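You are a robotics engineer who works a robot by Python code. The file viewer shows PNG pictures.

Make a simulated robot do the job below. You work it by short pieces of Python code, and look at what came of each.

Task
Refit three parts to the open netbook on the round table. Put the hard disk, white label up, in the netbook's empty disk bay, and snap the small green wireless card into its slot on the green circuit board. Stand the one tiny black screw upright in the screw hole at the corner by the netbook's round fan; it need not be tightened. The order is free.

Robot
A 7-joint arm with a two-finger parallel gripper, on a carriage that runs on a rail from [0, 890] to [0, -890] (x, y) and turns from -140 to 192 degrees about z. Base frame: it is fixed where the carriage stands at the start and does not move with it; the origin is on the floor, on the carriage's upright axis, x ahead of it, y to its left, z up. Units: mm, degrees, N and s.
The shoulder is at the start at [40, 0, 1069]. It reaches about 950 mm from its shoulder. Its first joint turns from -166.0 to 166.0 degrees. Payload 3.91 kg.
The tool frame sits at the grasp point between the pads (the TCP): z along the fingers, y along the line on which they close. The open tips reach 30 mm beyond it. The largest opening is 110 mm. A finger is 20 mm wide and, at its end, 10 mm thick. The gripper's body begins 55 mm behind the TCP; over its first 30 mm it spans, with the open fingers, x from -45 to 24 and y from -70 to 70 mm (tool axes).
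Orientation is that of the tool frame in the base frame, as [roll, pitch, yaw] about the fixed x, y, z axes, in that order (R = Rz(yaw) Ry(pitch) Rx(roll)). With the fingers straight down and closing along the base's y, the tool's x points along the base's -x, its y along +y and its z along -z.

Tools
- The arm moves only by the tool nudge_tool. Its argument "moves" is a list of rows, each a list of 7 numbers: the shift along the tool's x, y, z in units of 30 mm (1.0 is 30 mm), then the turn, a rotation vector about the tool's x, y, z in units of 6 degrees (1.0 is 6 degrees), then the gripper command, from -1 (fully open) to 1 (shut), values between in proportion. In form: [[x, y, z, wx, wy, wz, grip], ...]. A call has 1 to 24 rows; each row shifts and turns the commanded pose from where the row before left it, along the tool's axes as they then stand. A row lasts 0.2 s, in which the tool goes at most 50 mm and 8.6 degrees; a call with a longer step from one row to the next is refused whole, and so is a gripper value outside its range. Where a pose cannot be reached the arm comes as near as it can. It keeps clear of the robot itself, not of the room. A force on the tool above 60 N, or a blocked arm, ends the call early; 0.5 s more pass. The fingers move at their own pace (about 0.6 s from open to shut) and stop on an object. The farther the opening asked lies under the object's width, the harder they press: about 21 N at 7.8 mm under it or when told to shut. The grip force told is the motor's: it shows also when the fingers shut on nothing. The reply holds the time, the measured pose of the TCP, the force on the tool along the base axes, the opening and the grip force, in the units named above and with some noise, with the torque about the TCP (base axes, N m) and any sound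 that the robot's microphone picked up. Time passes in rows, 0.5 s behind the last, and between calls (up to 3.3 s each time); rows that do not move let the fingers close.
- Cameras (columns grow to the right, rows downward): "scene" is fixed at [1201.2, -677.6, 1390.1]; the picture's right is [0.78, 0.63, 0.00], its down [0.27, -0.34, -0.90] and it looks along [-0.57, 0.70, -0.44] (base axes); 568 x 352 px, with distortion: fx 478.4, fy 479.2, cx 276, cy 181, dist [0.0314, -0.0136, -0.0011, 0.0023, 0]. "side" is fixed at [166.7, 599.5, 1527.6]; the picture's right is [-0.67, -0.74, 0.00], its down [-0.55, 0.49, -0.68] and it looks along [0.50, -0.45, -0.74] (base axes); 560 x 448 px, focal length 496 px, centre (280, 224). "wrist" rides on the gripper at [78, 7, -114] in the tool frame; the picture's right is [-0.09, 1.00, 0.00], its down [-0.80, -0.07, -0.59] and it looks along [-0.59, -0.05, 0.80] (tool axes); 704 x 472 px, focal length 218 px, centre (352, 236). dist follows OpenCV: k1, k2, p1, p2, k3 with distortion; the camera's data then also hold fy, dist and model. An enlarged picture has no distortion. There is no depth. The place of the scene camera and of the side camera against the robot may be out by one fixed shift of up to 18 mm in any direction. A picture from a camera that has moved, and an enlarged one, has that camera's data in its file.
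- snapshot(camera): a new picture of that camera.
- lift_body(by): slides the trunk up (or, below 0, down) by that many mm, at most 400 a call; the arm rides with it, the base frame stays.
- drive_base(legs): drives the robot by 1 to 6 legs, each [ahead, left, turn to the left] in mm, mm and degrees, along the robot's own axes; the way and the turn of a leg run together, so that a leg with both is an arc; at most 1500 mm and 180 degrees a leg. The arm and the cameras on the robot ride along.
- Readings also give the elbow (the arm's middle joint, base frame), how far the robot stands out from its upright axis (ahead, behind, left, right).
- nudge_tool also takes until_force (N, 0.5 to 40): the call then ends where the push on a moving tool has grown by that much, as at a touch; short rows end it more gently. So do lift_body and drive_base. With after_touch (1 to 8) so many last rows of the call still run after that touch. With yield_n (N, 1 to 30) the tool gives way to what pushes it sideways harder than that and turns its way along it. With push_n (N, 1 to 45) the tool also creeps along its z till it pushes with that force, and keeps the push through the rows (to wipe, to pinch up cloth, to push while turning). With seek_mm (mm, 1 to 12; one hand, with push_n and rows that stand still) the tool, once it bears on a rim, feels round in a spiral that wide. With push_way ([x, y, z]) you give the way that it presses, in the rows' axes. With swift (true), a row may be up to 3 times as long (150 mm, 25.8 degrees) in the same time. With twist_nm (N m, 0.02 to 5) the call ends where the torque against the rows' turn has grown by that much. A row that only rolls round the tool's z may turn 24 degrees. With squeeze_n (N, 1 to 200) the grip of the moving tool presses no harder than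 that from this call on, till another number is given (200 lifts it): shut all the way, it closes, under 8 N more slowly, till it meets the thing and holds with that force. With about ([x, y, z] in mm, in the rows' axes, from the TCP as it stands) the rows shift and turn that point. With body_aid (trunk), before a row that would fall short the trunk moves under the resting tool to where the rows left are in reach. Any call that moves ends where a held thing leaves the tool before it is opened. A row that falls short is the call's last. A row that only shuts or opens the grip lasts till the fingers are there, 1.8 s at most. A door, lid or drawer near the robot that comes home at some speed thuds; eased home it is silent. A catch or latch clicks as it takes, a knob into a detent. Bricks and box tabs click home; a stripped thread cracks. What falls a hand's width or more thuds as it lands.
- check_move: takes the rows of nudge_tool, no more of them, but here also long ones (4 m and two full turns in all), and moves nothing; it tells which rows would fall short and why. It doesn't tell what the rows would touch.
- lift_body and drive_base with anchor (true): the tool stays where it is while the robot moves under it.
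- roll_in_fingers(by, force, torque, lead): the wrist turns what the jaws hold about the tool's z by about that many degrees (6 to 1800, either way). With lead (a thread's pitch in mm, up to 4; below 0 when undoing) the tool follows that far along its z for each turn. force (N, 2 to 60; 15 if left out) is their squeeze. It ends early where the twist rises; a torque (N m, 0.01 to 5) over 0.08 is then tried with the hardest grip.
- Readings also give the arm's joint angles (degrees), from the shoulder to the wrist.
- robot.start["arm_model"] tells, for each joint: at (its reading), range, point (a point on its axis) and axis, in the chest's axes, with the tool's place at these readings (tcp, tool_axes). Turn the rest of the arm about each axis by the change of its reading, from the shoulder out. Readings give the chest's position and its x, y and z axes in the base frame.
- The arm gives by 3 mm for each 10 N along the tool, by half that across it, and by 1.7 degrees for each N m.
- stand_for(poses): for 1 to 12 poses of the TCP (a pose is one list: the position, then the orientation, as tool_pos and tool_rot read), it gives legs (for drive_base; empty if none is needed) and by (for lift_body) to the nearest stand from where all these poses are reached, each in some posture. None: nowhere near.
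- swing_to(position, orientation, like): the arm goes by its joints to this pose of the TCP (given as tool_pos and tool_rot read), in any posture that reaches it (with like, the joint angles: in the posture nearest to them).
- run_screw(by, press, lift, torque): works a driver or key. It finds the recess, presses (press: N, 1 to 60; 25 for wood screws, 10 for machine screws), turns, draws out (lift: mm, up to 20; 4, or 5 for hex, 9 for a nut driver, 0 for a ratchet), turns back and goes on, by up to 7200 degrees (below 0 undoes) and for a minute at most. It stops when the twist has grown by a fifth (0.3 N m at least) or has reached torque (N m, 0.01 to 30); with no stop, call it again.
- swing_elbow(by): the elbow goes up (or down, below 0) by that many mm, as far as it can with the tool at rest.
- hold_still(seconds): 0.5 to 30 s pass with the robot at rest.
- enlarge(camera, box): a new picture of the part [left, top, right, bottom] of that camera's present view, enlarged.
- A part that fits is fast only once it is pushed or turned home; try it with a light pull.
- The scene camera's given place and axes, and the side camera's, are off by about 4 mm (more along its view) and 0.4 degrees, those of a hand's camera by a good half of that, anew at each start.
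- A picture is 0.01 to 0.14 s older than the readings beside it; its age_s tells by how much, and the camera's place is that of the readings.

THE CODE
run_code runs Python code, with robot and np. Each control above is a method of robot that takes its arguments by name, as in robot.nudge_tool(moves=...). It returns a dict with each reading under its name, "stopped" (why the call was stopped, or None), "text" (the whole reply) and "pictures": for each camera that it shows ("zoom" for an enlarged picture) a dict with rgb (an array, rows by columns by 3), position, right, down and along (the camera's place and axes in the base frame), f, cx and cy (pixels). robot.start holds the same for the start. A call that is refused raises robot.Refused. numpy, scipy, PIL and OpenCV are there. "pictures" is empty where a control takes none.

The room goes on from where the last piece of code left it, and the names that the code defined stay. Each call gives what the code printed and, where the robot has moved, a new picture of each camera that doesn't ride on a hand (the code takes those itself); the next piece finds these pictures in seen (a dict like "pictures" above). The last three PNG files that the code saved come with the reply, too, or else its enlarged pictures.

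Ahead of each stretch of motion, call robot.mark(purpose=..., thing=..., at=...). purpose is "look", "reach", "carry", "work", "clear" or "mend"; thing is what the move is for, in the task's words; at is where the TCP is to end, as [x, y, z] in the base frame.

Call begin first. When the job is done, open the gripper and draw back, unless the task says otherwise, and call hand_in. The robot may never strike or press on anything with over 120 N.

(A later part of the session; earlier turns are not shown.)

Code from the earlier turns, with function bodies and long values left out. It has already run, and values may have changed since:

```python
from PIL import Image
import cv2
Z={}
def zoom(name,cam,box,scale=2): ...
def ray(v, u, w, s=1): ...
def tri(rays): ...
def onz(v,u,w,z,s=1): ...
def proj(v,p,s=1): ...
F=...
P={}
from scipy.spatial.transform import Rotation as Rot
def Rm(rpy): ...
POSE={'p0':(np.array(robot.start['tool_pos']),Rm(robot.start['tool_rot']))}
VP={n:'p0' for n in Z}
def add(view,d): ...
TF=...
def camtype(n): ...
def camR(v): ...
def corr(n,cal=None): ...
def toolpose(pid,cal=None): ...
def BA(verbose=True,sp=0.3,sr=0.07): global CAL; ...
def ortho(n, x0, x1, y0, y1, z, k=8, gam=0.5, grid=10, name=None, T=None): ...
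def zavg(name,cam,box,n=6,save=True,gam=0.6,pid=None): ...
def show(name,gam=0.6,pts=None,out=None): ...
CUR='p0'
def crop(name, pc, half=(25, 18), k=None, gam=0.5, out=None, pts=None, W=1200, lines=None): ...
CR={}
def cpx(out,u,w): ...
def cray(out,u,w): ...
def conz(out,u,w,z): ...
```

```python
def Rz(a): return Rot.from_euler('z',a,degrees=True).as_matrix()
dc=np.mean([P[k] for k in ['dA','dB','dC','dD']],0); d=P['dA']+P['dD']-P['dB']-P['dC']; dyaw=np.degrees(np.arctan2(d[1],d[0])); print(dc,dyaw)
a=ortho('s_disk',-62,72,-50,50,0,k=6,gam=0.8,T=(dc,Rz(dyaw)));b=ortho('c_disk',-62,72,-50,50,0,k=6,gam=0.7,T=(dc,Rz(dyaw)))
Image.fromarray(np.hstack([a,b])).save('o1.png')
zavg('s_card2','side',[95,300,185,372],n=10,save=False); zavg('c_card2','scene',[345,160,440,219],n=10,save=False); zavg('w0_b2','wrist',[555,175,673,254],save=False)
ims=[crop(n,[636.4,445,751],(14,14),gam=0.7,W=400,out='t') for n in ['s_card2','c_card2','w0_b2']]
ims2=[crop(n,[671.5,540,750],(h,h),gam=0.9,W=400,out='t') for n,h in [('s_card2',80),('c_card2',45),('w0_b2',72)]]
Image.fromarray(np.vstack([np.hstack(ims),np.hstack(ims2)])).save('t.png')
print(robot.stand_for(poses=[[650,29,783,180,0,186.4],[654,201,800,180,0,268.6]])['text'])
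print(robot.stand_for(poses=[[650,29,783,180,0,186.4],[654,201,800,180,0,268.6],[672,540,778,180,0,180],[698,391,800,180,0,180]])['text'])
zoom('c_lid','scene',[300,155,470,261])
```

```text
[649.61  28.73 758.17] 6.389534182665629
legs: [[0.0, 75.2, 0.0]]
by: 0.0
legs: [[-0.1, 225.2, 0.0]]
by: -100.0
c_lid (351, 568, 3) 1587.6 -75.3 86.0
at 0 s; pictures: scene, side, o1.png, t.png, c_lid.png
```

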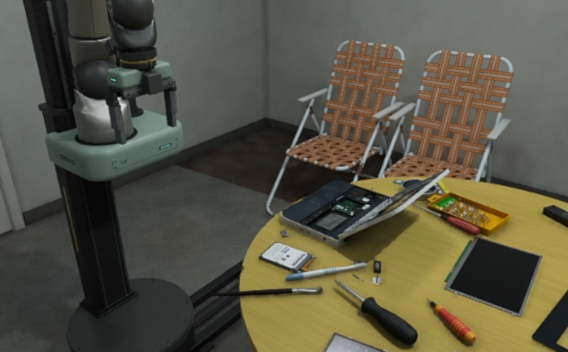

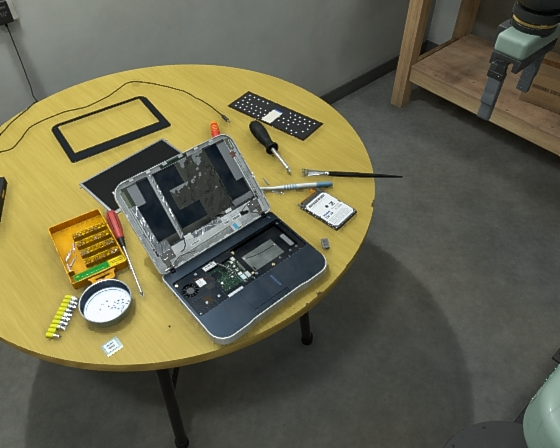

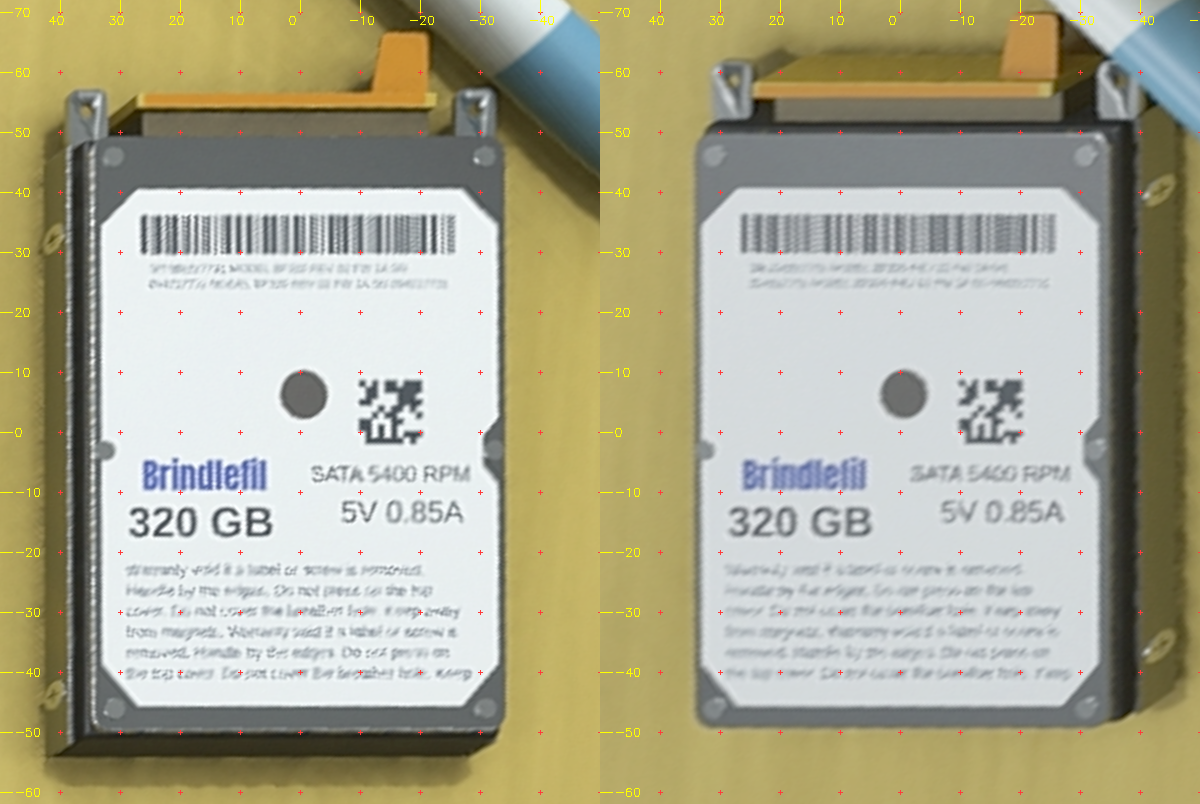

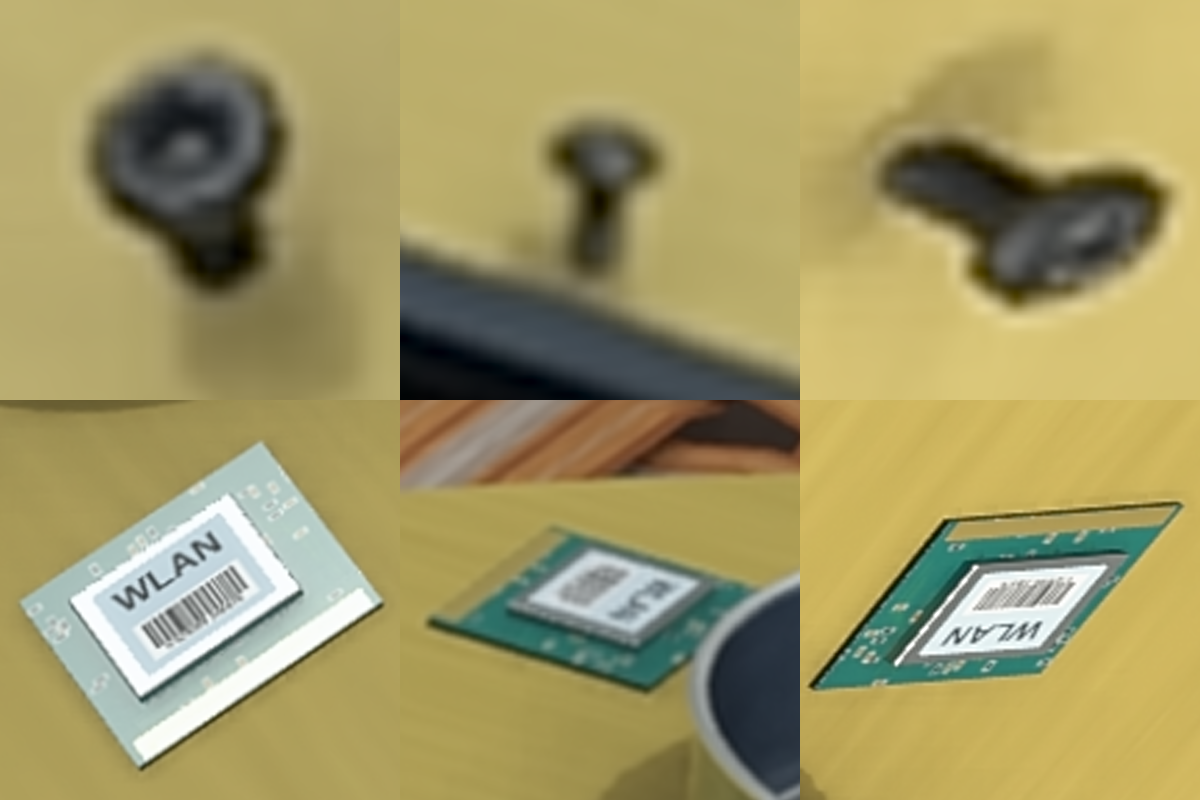

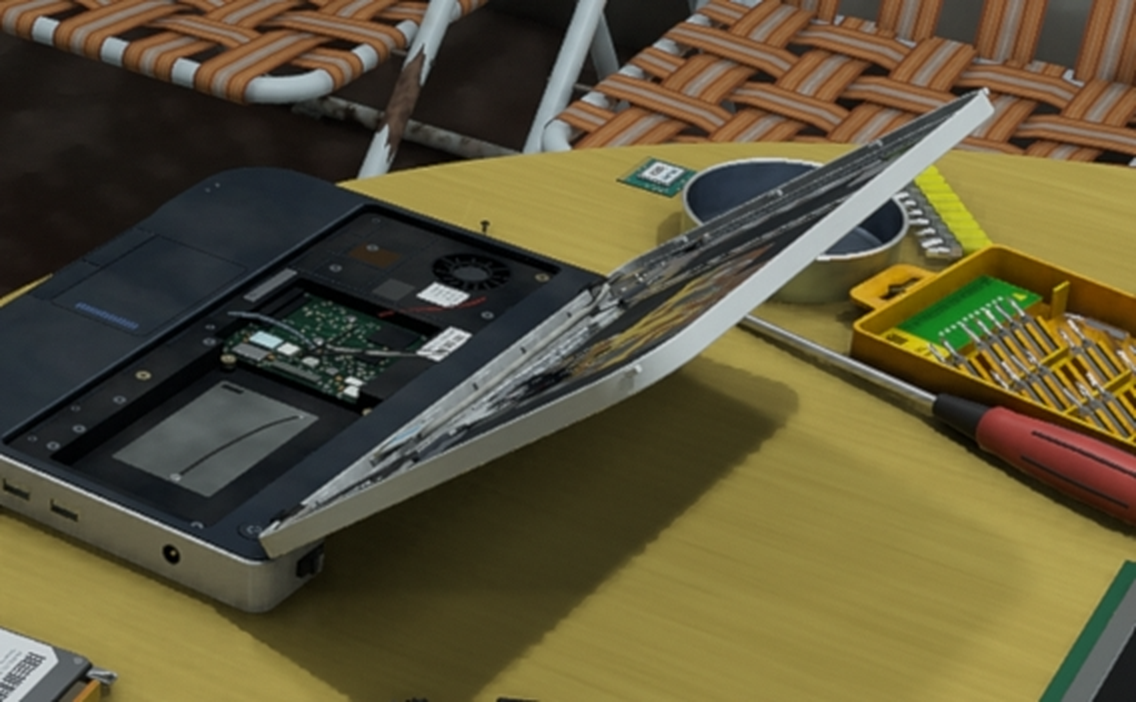

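```python
from scipy.spatial.transform import Slerp
from scipy.interpolate import PchipInterpolator
def gcmd(w): return float(np.clip(1-2*w/110,-1,1))
LOG=[]
ST={'p':POSE['p0'][0],'R':POSE['p0'][1],'g':-1.0}
def upd(r,pr=True):
    global CUR
    ST['p']=np.array(r['tool_pos'],float); ST['R']=Rm(r['tool_rot']); ST['r']=r
    w=robot.snapshot(camera='wrist')['pictures']['wrist']
    CUR='p%d'%len(POSE); POSE[CUR]=(ST['p'],ST['R']); Z['w'+CUR[1:]]=w; VP['w'+CUR[1:]]=CUR
    LOG.append((CUR,{k:v for k,v in r.items() if k!='pictures'}))
    if pr:
        print(CUR,r['text']); print('cam in tool',ST['R'].T@(w['position']-ST['p']),np.degrees(Rot.from_matrix(ST['R'].T@camR(w)@(POSE['p0'][1].T@camR(Z['w0'])).T).as_rotvec()))
    return r
def rows_from(ps,Rs,gs,p=None,R=None):
    p=ST['p'] if p is None else p; R=ST['R'] if R is None else R; rows=[]
    for q,Q,g in zip(ps,Rs,gs):
        rows.append([float(a) for a in list(R.T@(q-p)/30)+list(np.degrees(Rot.from_matrix(R.T@Q).as_rotvec())/6)+[g]]); p,R=q,Q
    return rows
def bez(ctrl,t):
    c=[np.array(a,float) for a in ctrl]
    while len(c)>1: c=[(1-t)*a+t*b for a,b in zip(c[:-1],c[1:])]
    return c[0]
def path(ctrl,R1,n,g=None,rot=(0,1),gat=0):
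    ctrl=[ST['p']]+list(ctrl); T=np.linspace(0,1,201); B=np.array([bez(ctrl,t) for t in T]); S=np.r_[0,np.cumsum(np.linalg.norm(np.diff(B,axis=0),axis=1))]; S/=max(S[-1],1e-9)
    u=np.arange(1,n+1)/n; s=u*u*(3-2*u)
    ps=[bez(ctrl,np.interp(a,S,T)) for a in s]
    sl=Slerp([0,1],Rot.from_matrix([ST['R'],R1])); Rs=sl(np.clip((s-rot[0])/(rot[1]-rot[0]),0,1)).as_matrix()
    gs=[ST['g'] if (g is None or a<gat) else g for a in s]
    return rows_from(ps,Rs,gs)
def go(rows,**k):
    r=robot.nudge_tool(moves=rows,**k); ST['g']=rows[-1][6]; return upd(r)
def down(yaw): return Rm([180,0,180+yaw])
robot.mark(purpose='reach',thing='hard disk',at=[650,29,785])
upd(robot.drive_base(legs=[[0,174,0]]))
rows=path([[630,29,930],[650,29,825]],down(dyaw),13,g=gcmd(88))
print(robot.check_move(moves=rows)['text'])
v=Z['w1']; print(proj(v,P['b13']),proj(v,P['hole']),proj(v,P['card2']),proj(v,P['ddot']))
def wz(name,pc,n=3,size=118,gam=0.7,save=True):
    v=corr('w'+CUR[1:]); c=proj(v,pc); h=round(size*472/704)
    l=int(np.clip(round(c[0]-size/2),0,704-size)); t=int(np.clip(round(c[1]-h/2),0,472-h))
    return zavg(name,'wrist',[l,t,l+size,t+h],n=n,gam=gam,save=save)
wz('w1_d',P['ddot']);wz('w1_a',[650,270,767]);wz('w1_b',[660,440,760]);
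```

```text
p1 clock: 1.6
tool_pos: [440.0, 28.0, 1078.9]
tool_rot: [179.9, 0.0, 179.9]
wrist_force: [0.5, -1.7, -0.1]
wrist_torque: [0.03, 0.0, 0.0]
grip_width: 110.0
grasp_force: 0.1
joint angles: [20.4, 9.2, 0.5, 112.0, -0.1, 58.7, -19.9]
elbow: [131.5, 137.5, 1437.7]
trunk travel left (down, up): [-514.0, 76.0]
robot x, y, heading: [4.3, 173.7, -0.1]
stands out: [494.0, 209.0, 927.0, 1274.0]
chest position: [1.4, 174.5, 1068.9]
chest axes: [[1.0, -0.0014, 0.0], [0.0014, 1.0, -0.0001], [0.0, 0.0001, 1.0]]
cam in tool [  77.61    7.06 -113.49] [-0.05  0.14 -0.01]
every row is in reach
[409.98 235.25] [513.35 230.13] [587.06 208.95] [360.26 227.  ]
at 2 s; pictures: scene, side, w1_d.png, w1_a.png, w1_b.png
```

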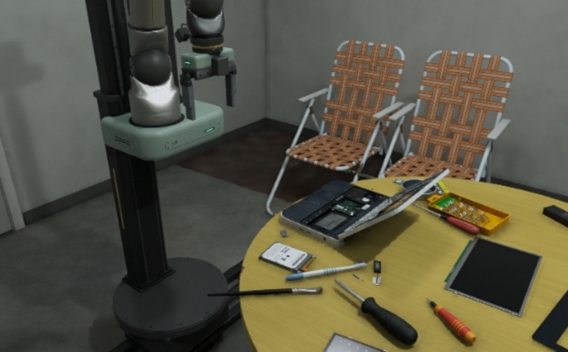

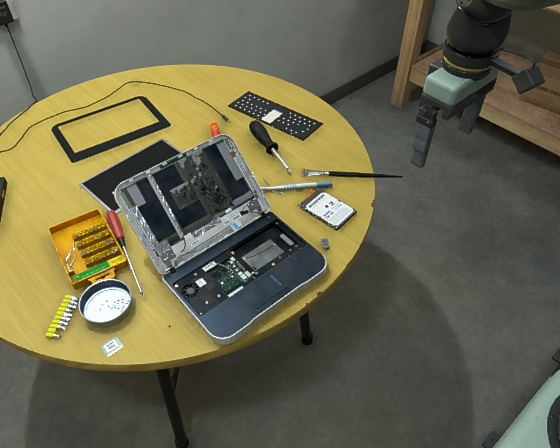

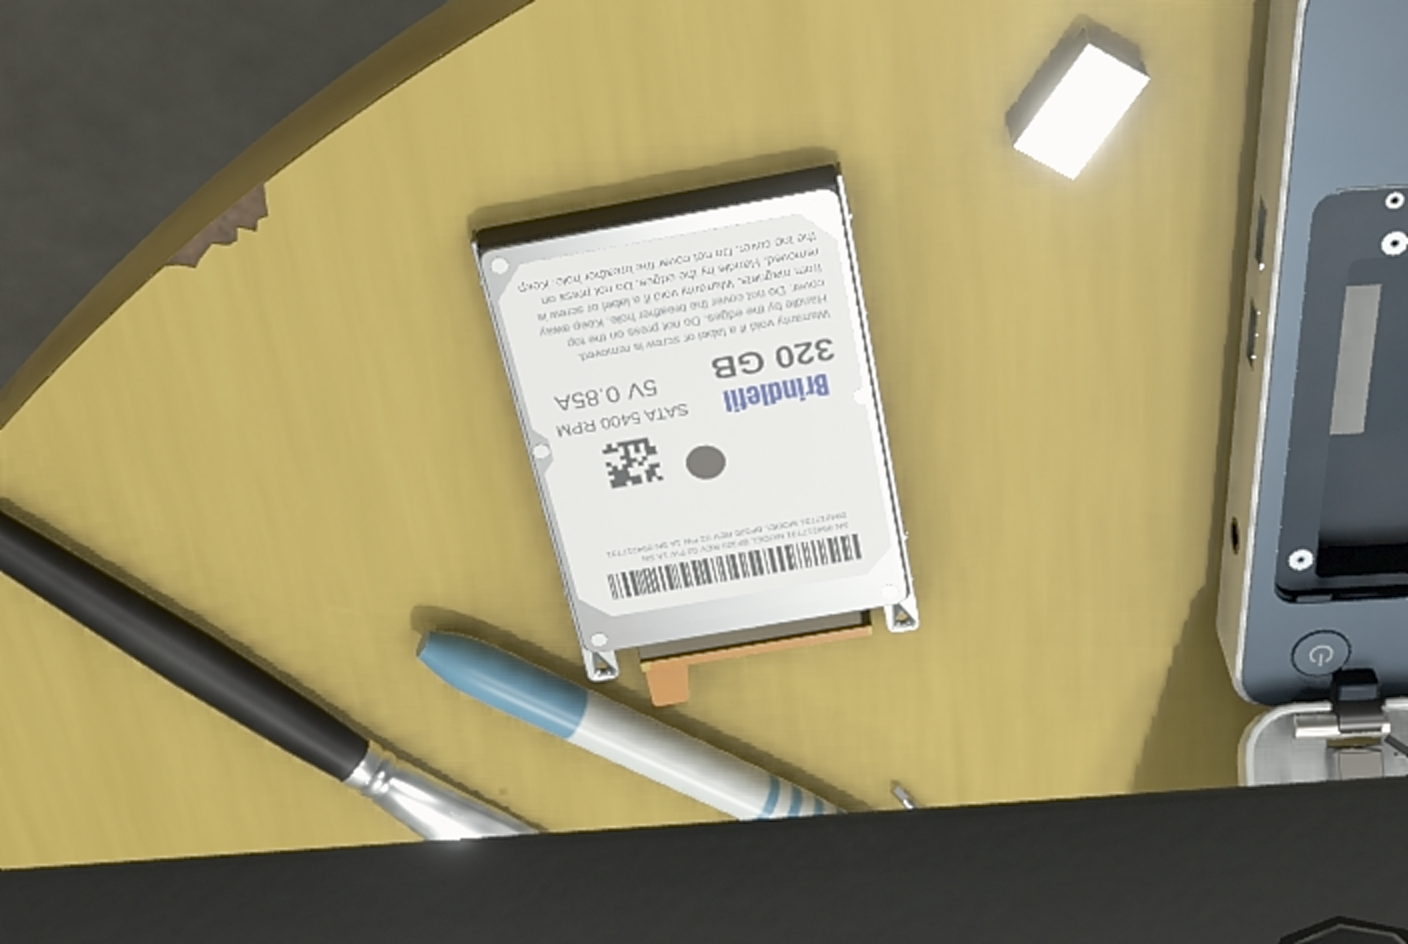

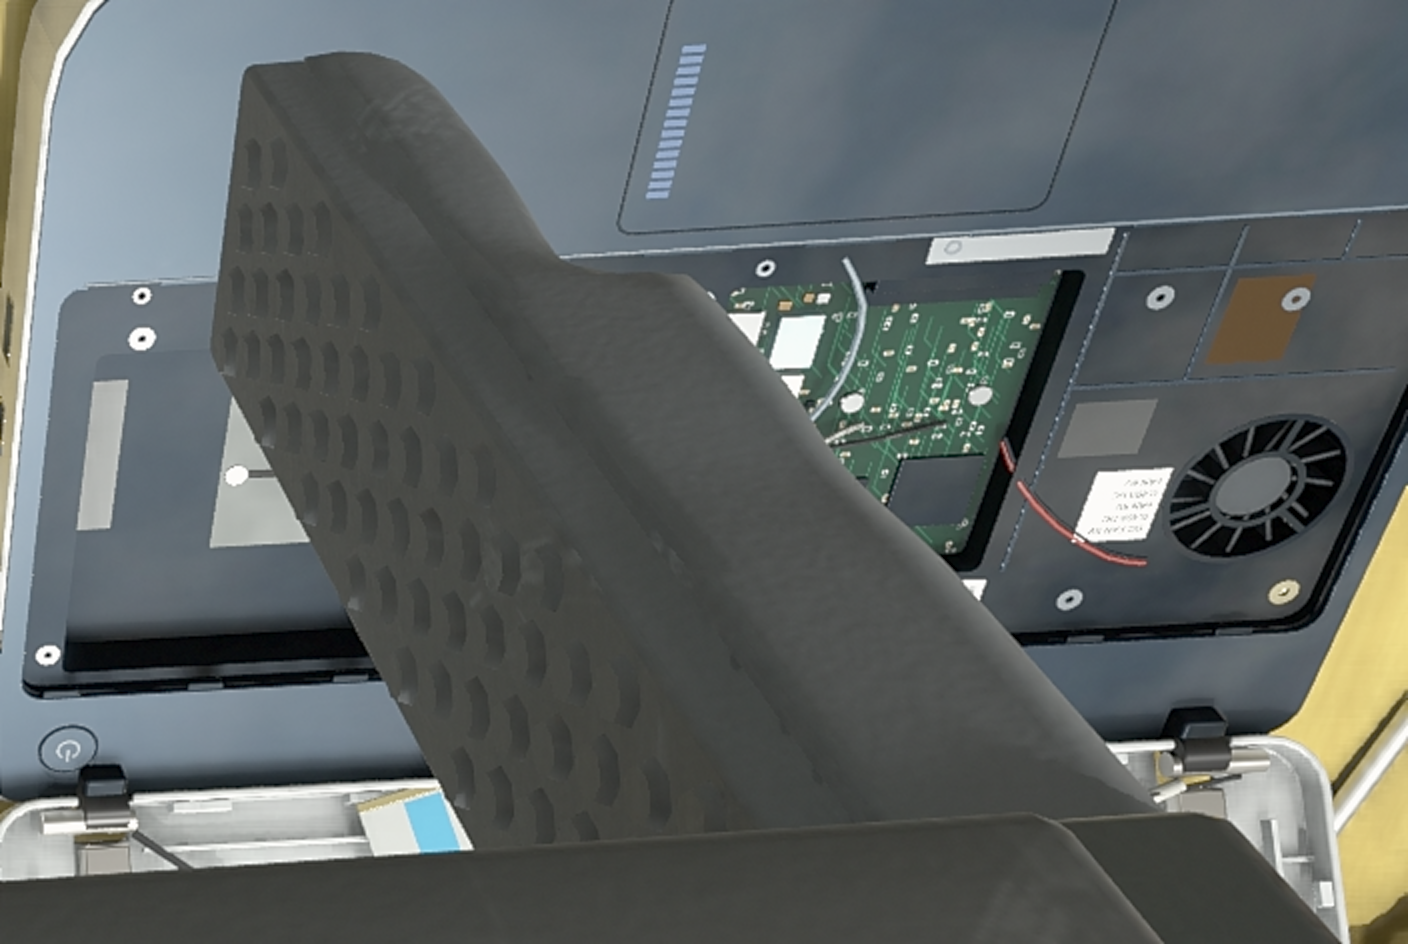

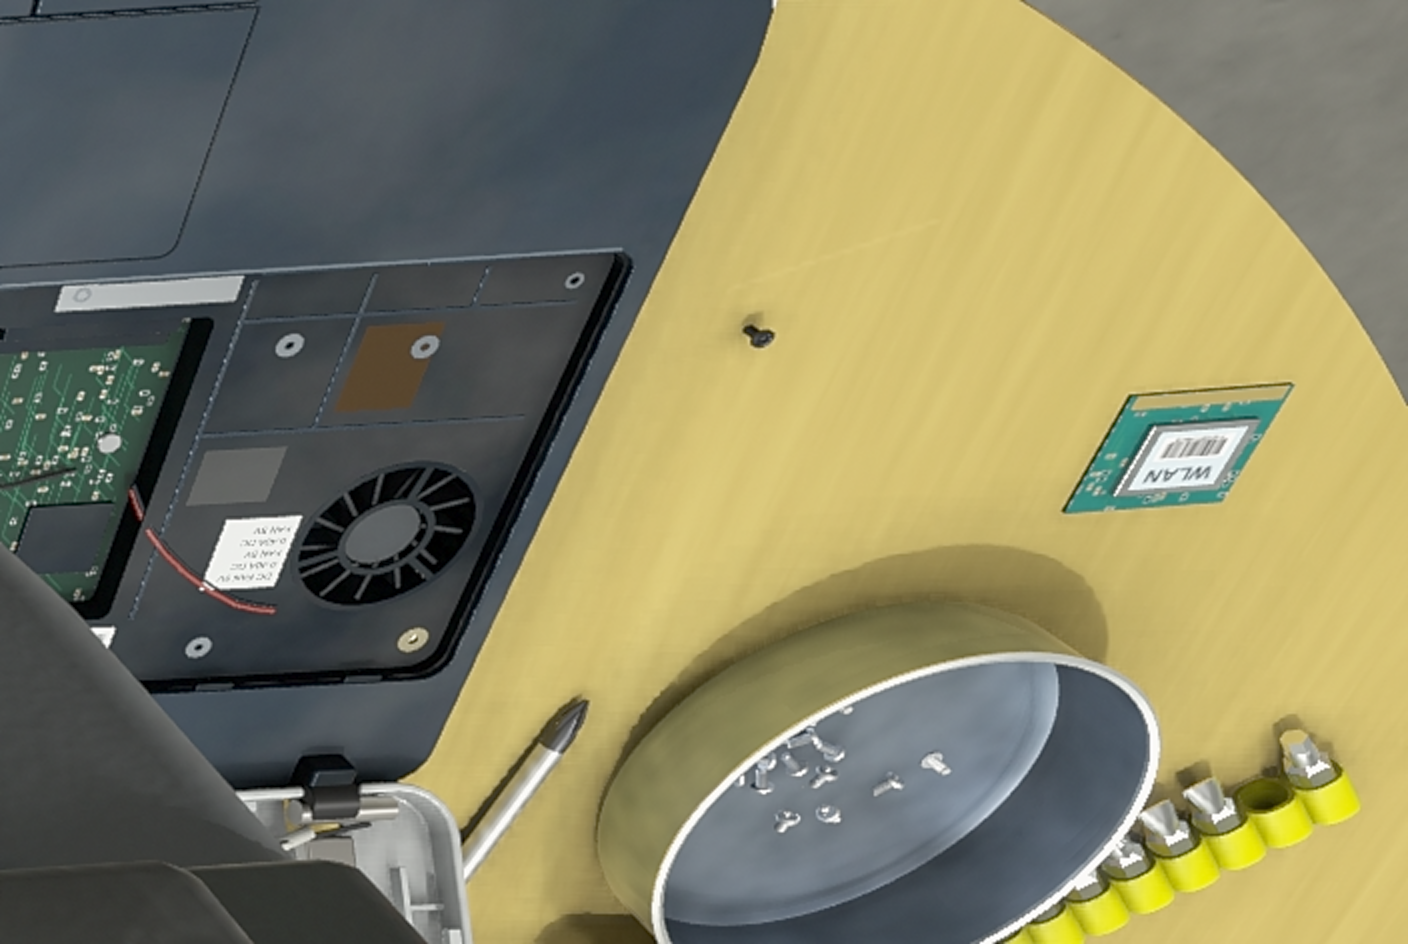

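```python
add('w1_d',dict(dA=(599,639.5),dB=(499.5,266),dD=(889.5,591),ddot=(705.5,462.5),b13=(1300.5,559),b10=(1394,243),b11=(1394.5,200.5)))
add('w1_a',dict(hole=(1283.5,591.5),b1=(1069.5,599.5),b2=(1296,299),b3=(1160.5,297.5),b6=(765.5,268.5),st1=(980,395.5),st2=(852.5,403),foil1=(210,548)))
add('w1_b',dict(b4=(574.5,280.5),screwhead=(761.5,338.5),card1=(1130,396),card2=(1294,384),card3=(1065,512.5),card4=(1223,502)))
F['foil1']=[o for o in F['foil1'] if o[0]!='c_bay']
tl=np.radians(36.52); c5,s5=np.cos(np.radians(5)),np.sin(np.radians(5))
al=np.array([-np.sin(tl)*c5,-np.sin(tl)*s5,np.cos(tl)]); ri=np.array([-s5,c5,0]); MR=np.stack([ri,np.cross(al,ri),al],1); MP=np.array([77.9,6.82,-114.0])
def tool_from(w):
    R=camR(w)@MR.T; return np.array(w['position'])-R@MP,R
def rpy(R):
    e=Rot.from_matrix(R@down(0).T).as_euler('xyz',degrees=True); return e
def upd(r,pr=True):
    global CUR
    w=robot.snapshot(camera='wrist')['pictures']['wrist']
    ST['p'],ST['R']=tool_from(w); ST['r']=r
    CUR='p%d'%len(POSE); POSE[CUR]=(ST['p'],ST['R']); Z['w'+CUR[1:]]=w; VP['w'+CUR[1:]]=CUR
    LOG.append((CUR,{k:v for k,v in r.items() if k!='pictures'}))
    if pr:
        skip=('elbow','stands out','chest axes','robot x','chest pos')
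        print(CUR,' | '.join(l for l in r['text'].split('\n') if not l.startswith(skip))); print('  from cam',ST['p'],rpy(ST['R']),'stopped:',r['stopped'])
    return r
POSE['p0']=tool_from(Z['w0']);POSE['p1']=tool_from(Z['w1']); ST['p'],ST['R']=POSE['p1']
print(POSE['p0'][0],rpy(POSE['p0'][1]),ST['p'],rpy(ST['R']))
BA(False)
dc=np.mean([P[k] for k in ['dA','dB','dC','dD']],0); d=P['dA']+P['dD']-P['dB']-P['dC']; dyaw=np.degrees(np.arctan2(d[1],d[0])); print(dc,dyaw,P['hole'])
tgt=dc+Rz(dyaw)@[1.5,0,0]+[0,0,62]; print(tgt)
rows=path([[tgt[0]-20,tgt[1],930],tgt],down(dyaw),13,g=gcmd(88))
go(rows)
zavg('w2_d','wrist',[235,130,470,288],n=2,gam=0.9); zavg('s2_g','side',[283,150,378,226],n=2,gam=0.7); zavg('w2_a','wrist',[460,110,704,274],n=2,gam=0.7);
```

```text
[ 440.6  -144.91 1078.9 ] [-0.04  0.   -0.01] [ 440.01   28.06 1078.21] [ 0.    0.14 -0.09]
cost 43.25138962601547 308
{'side': array([-1.44, 10.39, -2.74, -0.07, -0.03,  0.08]), 'scene': array([-1.3 ,  3.32, 14.85, -0.41, -0.23,  0.2 ]), 'wrist': array([ 2.67,  1.75,  0.17, -0.03,  0.04,  0.09]), 'fing': array([-0.47,  0.97,  0.01]), 'shift': array([-5.93,  6.37, -6.72]), 'pose': {'p0': array([-0.12,  0.03, -0.14,  0.02,  0.09,  0.01]), 'p1': array([ 0.12, -0.04,  0.15, -0.03, -0.09,  0.01])}}
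resid w0_fing tip [-1.36  2.43]
[648.98  28.97 758.71] 6.451432269797939 [690.17 391.3  767.77]
[650.47  29.13 820.71]
p2 clock: 4.8 | tool_pos: [652.2, 28.3, 821.5] | tool_rot: [-179.8, 0.1, -173.5] | wrist_force: [0.2, -0.1, -1.2] | wrist_torque: [-0.01, 0.0, 0.05] | grip_width: 88.1 | grasp_force: 0.0 | joint angles: [14.7, 57.0, 2.1, 76.1, -2.5, 46.8, -18.3] | joints allow a turn about the tool's z of: [220.0, -180.0] | trunk travel left (down, up): [-514.0, 76.0]
  from cam [652.39  28.18 820.55] [-0.04 -0.11  6.35] stopped: None
at 5 s; pictures: scene, side, w2_d.png, s2_g.png, w2_a.png
```

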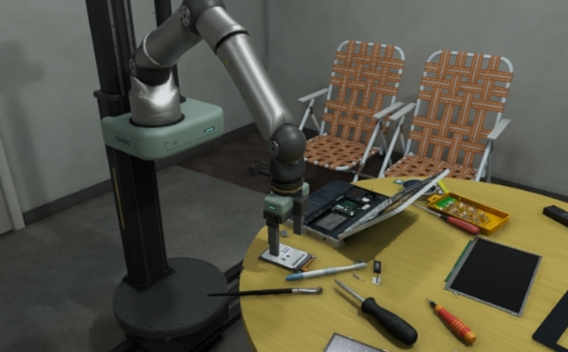

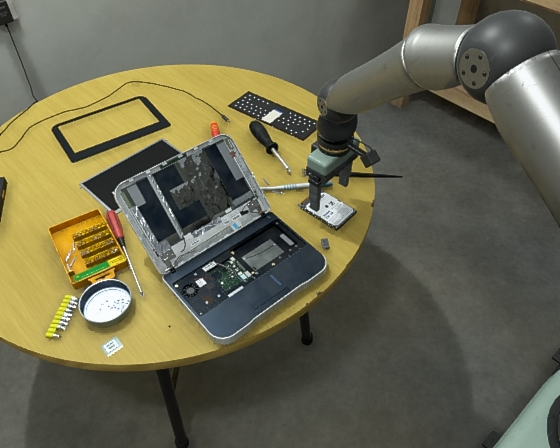

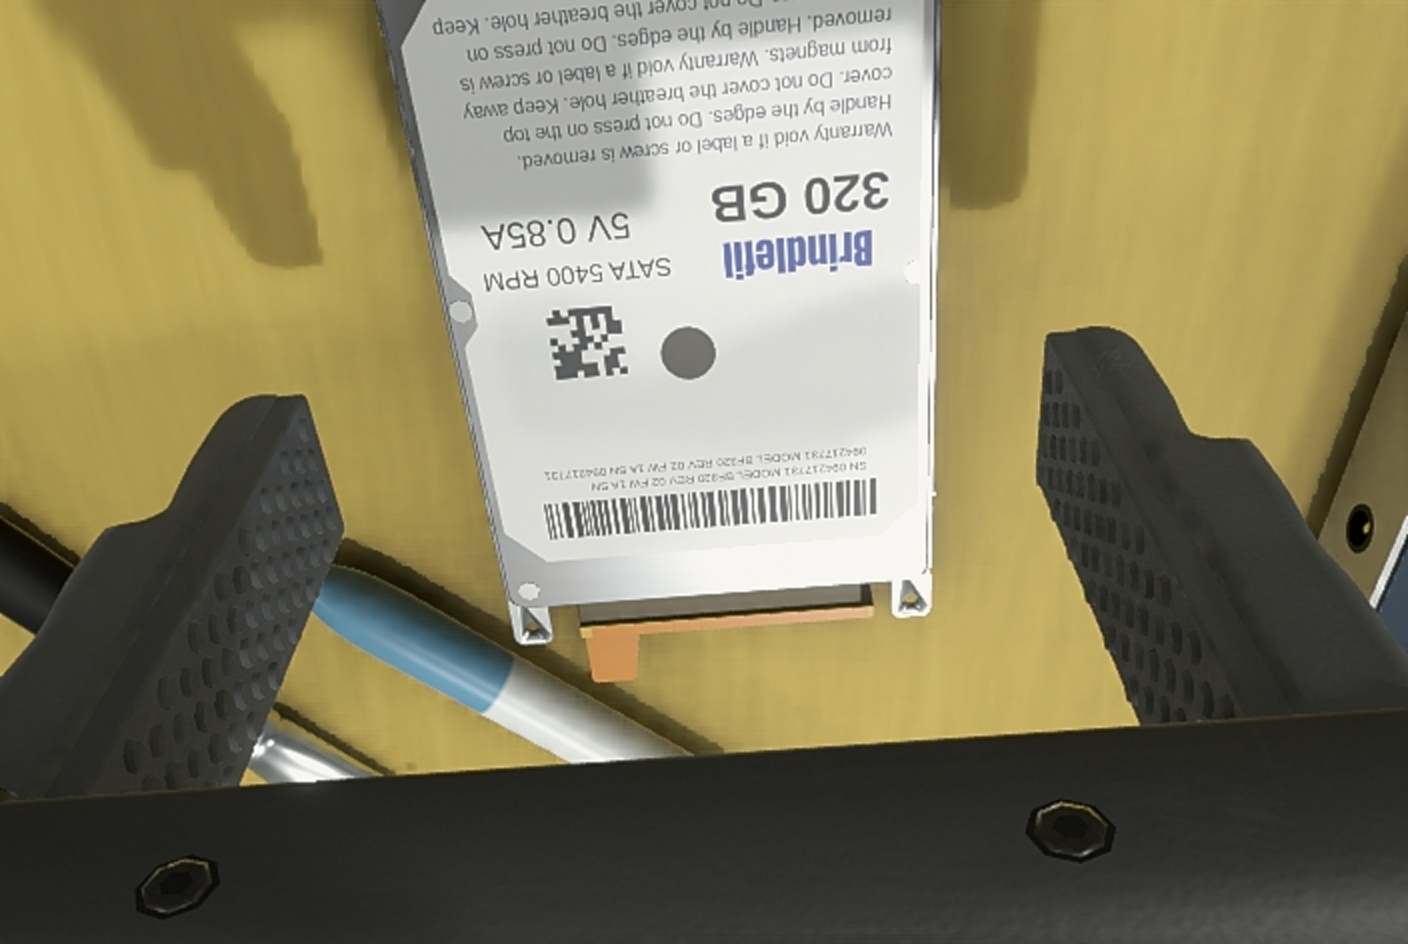

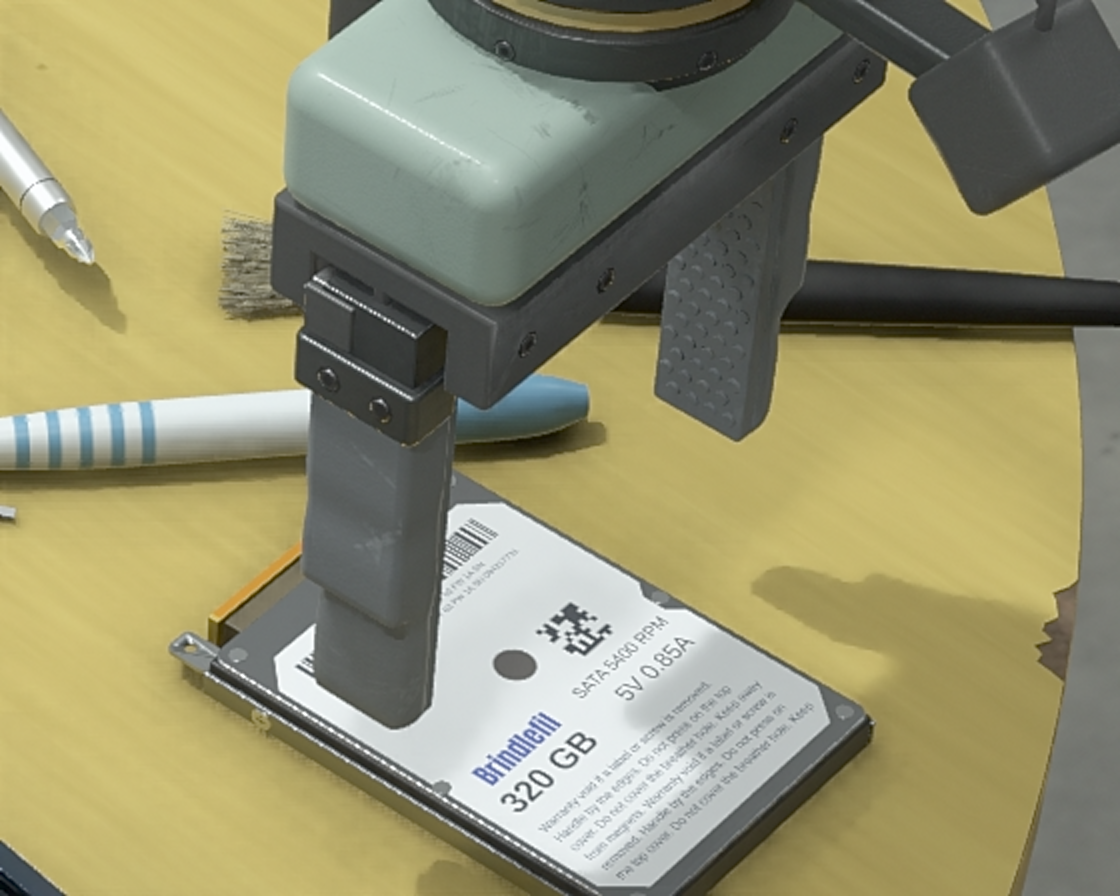

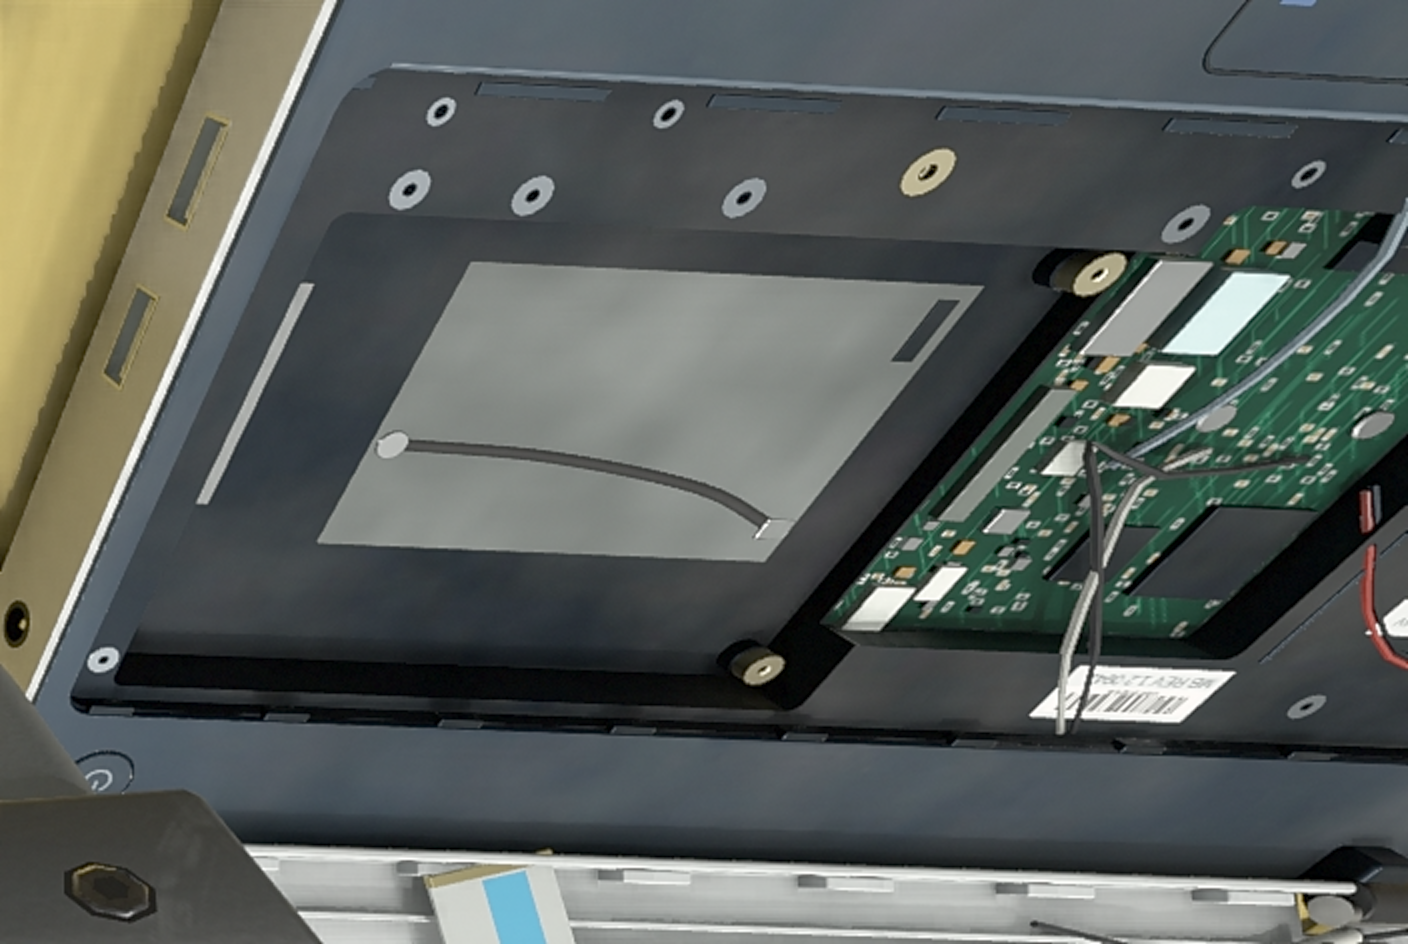

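```python
add('w2_d',dict(ddot=(688.5,353),dA=(529,591.5),dE=(461,311.5)))
add('s2_g',dict(dE=(661,597.5),ddot=(515,664.5)))
add('w1_d',dict(dE=(541.5,451.5)))
add('c_disk',dict(dE=(381,441)))
add('w2_a',dict(b11=(441,111.5),b12=(668.5,114),b10=(409.5,189.5),b9=(532.5,195.5),b8=(744,197.5),b7=(928.5,172),b5=(1186,223.5),b6=(1308.5,174),postF=(1100,274),postB=(764.5,669.5),b13=(103,659.5),b1=(1306,706.5),foil1=(317,543),foil2=(470,261.5),foil3=(984,287),foil4=(765,562),st1=(1374,424)))
TF+=[('w2_d',304,394,(10,-44,30)),('w2_d',345,530,(-10,-44,30)),('w2_d',1046,333,(10,44,30)),('w2_d',1036,477,(-10,44,30)),('s2_g',654,393,(-10,-44,30)),('s2_g',738,442,(10,-44,30))]
BA(False)
dc=np.mean([P[k] for k in ['dA','dB','dC','dD']],0); d=P['dA']+P['dD']-P['dB']-P['dC']; dyaw=np.degrees(np.arctan2(d[1],d[0])); print(dc,dyaw,P['hole'],P['b10'],P['foil1'],P['card1'])
p,R=toolpose('p2'); print(p,rpy(R))
zavg('c2_g','scene',[235,215,330,274],n=3,gam=0.6);
```

```text
cost 53.49316579339539 374
{'side': array([-1.77, 10.25, -4.06, -0.09, -0.06,  0.1 ]), 'scene': array([-1.16,  2.94, 12.64, -0.44, -0.22,  0.19]), 'wrist': array([ 2.74,  1.58,  0.09, -0.05,  0.03,  0.09]), 'fing': array([-0.33,  0.87,  0.01]), 'shift': array([-5.69,  6.39, -6.07]), 'pose': {'p0': array([-0.05, -0.07, -0.13,  0.03,  0.08,  0.  ]), 'p1': array([ 0.2 ,  0.09,  0.12, -0.01, -0.1 , -0.  ]), 'p2': array([-0.14, -0.02,  0.02, -0.03,  0.01,  0.02])}}
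resid w0_a postF [ 1.23 -2.19]
resid w0_fing tip [-2.41  3.96]
[649.61  29.14 758.11] 6.442905362256852 [691.02 392.09 767.23] [612.52 160.38 767.31] [668.1  181.25 756.83] [658.04 526.48 749.09]
[652.25  28.16 820.57] [-0.08 -0.09  6.37]
at 5 s; pictures: c2_g.png
```

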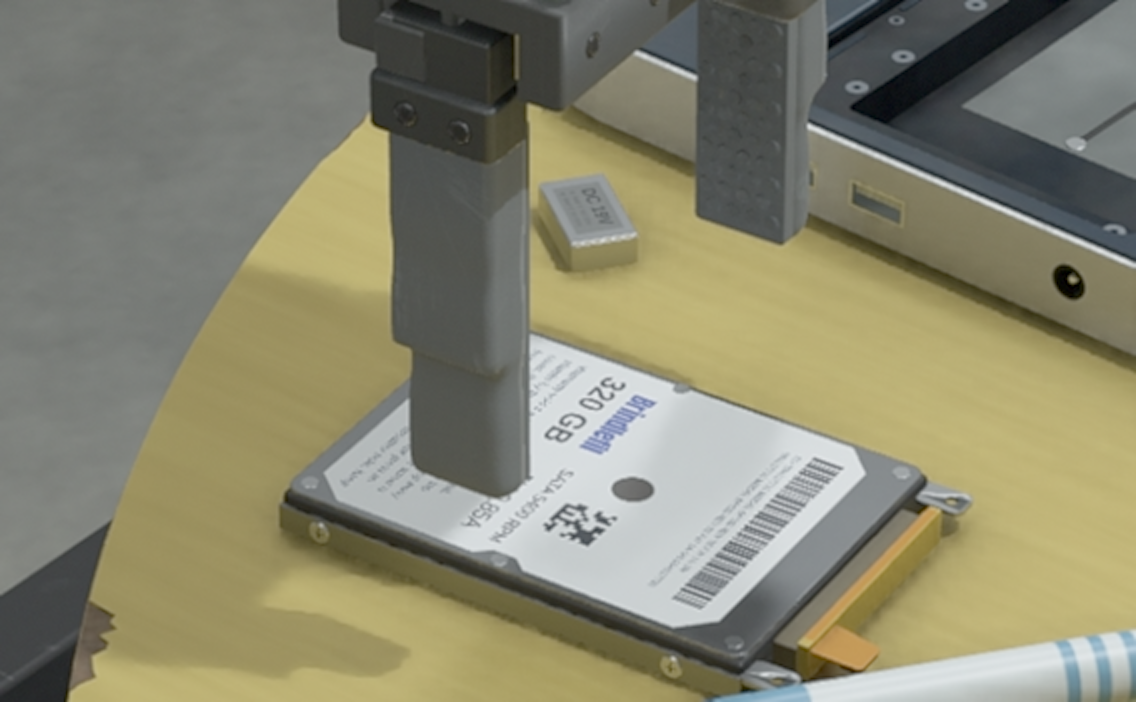

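```python
TF+=[('c2_g',696,215,(10,44,30)),('c2_g',783,244,(-10,44,30))]
ST['p'],ST['R']=toolpose('p2')
tgt=dc+Rz(dyaw)@[1.0,0,0]; tgt[2]=784.3
robot.mark(purpose='reach',thing='hard disk',at=tgt.round(1).tolist())
go(path([tgt+[0,0,15],tgt],down(dyaw),4,g=gcmd(80)))
zavg('w3_d','wrist',[215,110,490,294],n=2,gam=1.0); zavg('s3_g','side',[283,160,378,236],n=2,gam=0.7); zavg('c3_g','scene',[235,222,330,281],n=3,gam=0.6); zavg('w3_a','wrist',[460,130,704,294],n=2,save=False);
```

```text
p3 clock: 6.1 | tool_pos: [650.2, 30.9, 785.5] | tool_rot: [-179.8, 0.1, -173.5] | wrist_force: [0.3, 1.1, -0.1] | wrist_torque: [0.0, 0.04, 0.0] | grip_width: 79.9 | grasp_force: 0.0 | joint angles: [14.4, 60.6, 2.0, 75.6, -2.6, 43.7, -18.0] | joints allow a turn about the tool's z of: [220.0, -180.0] | trunk travel left (down, up): [-514.0, 76.0]
  from cam [651.16  30.95 784.36] [-0.02 -0.04  6.38] stopped: None
at 6 s; pictures: scene, side, w3_d.png, s3_g.png, c3_g.png
```

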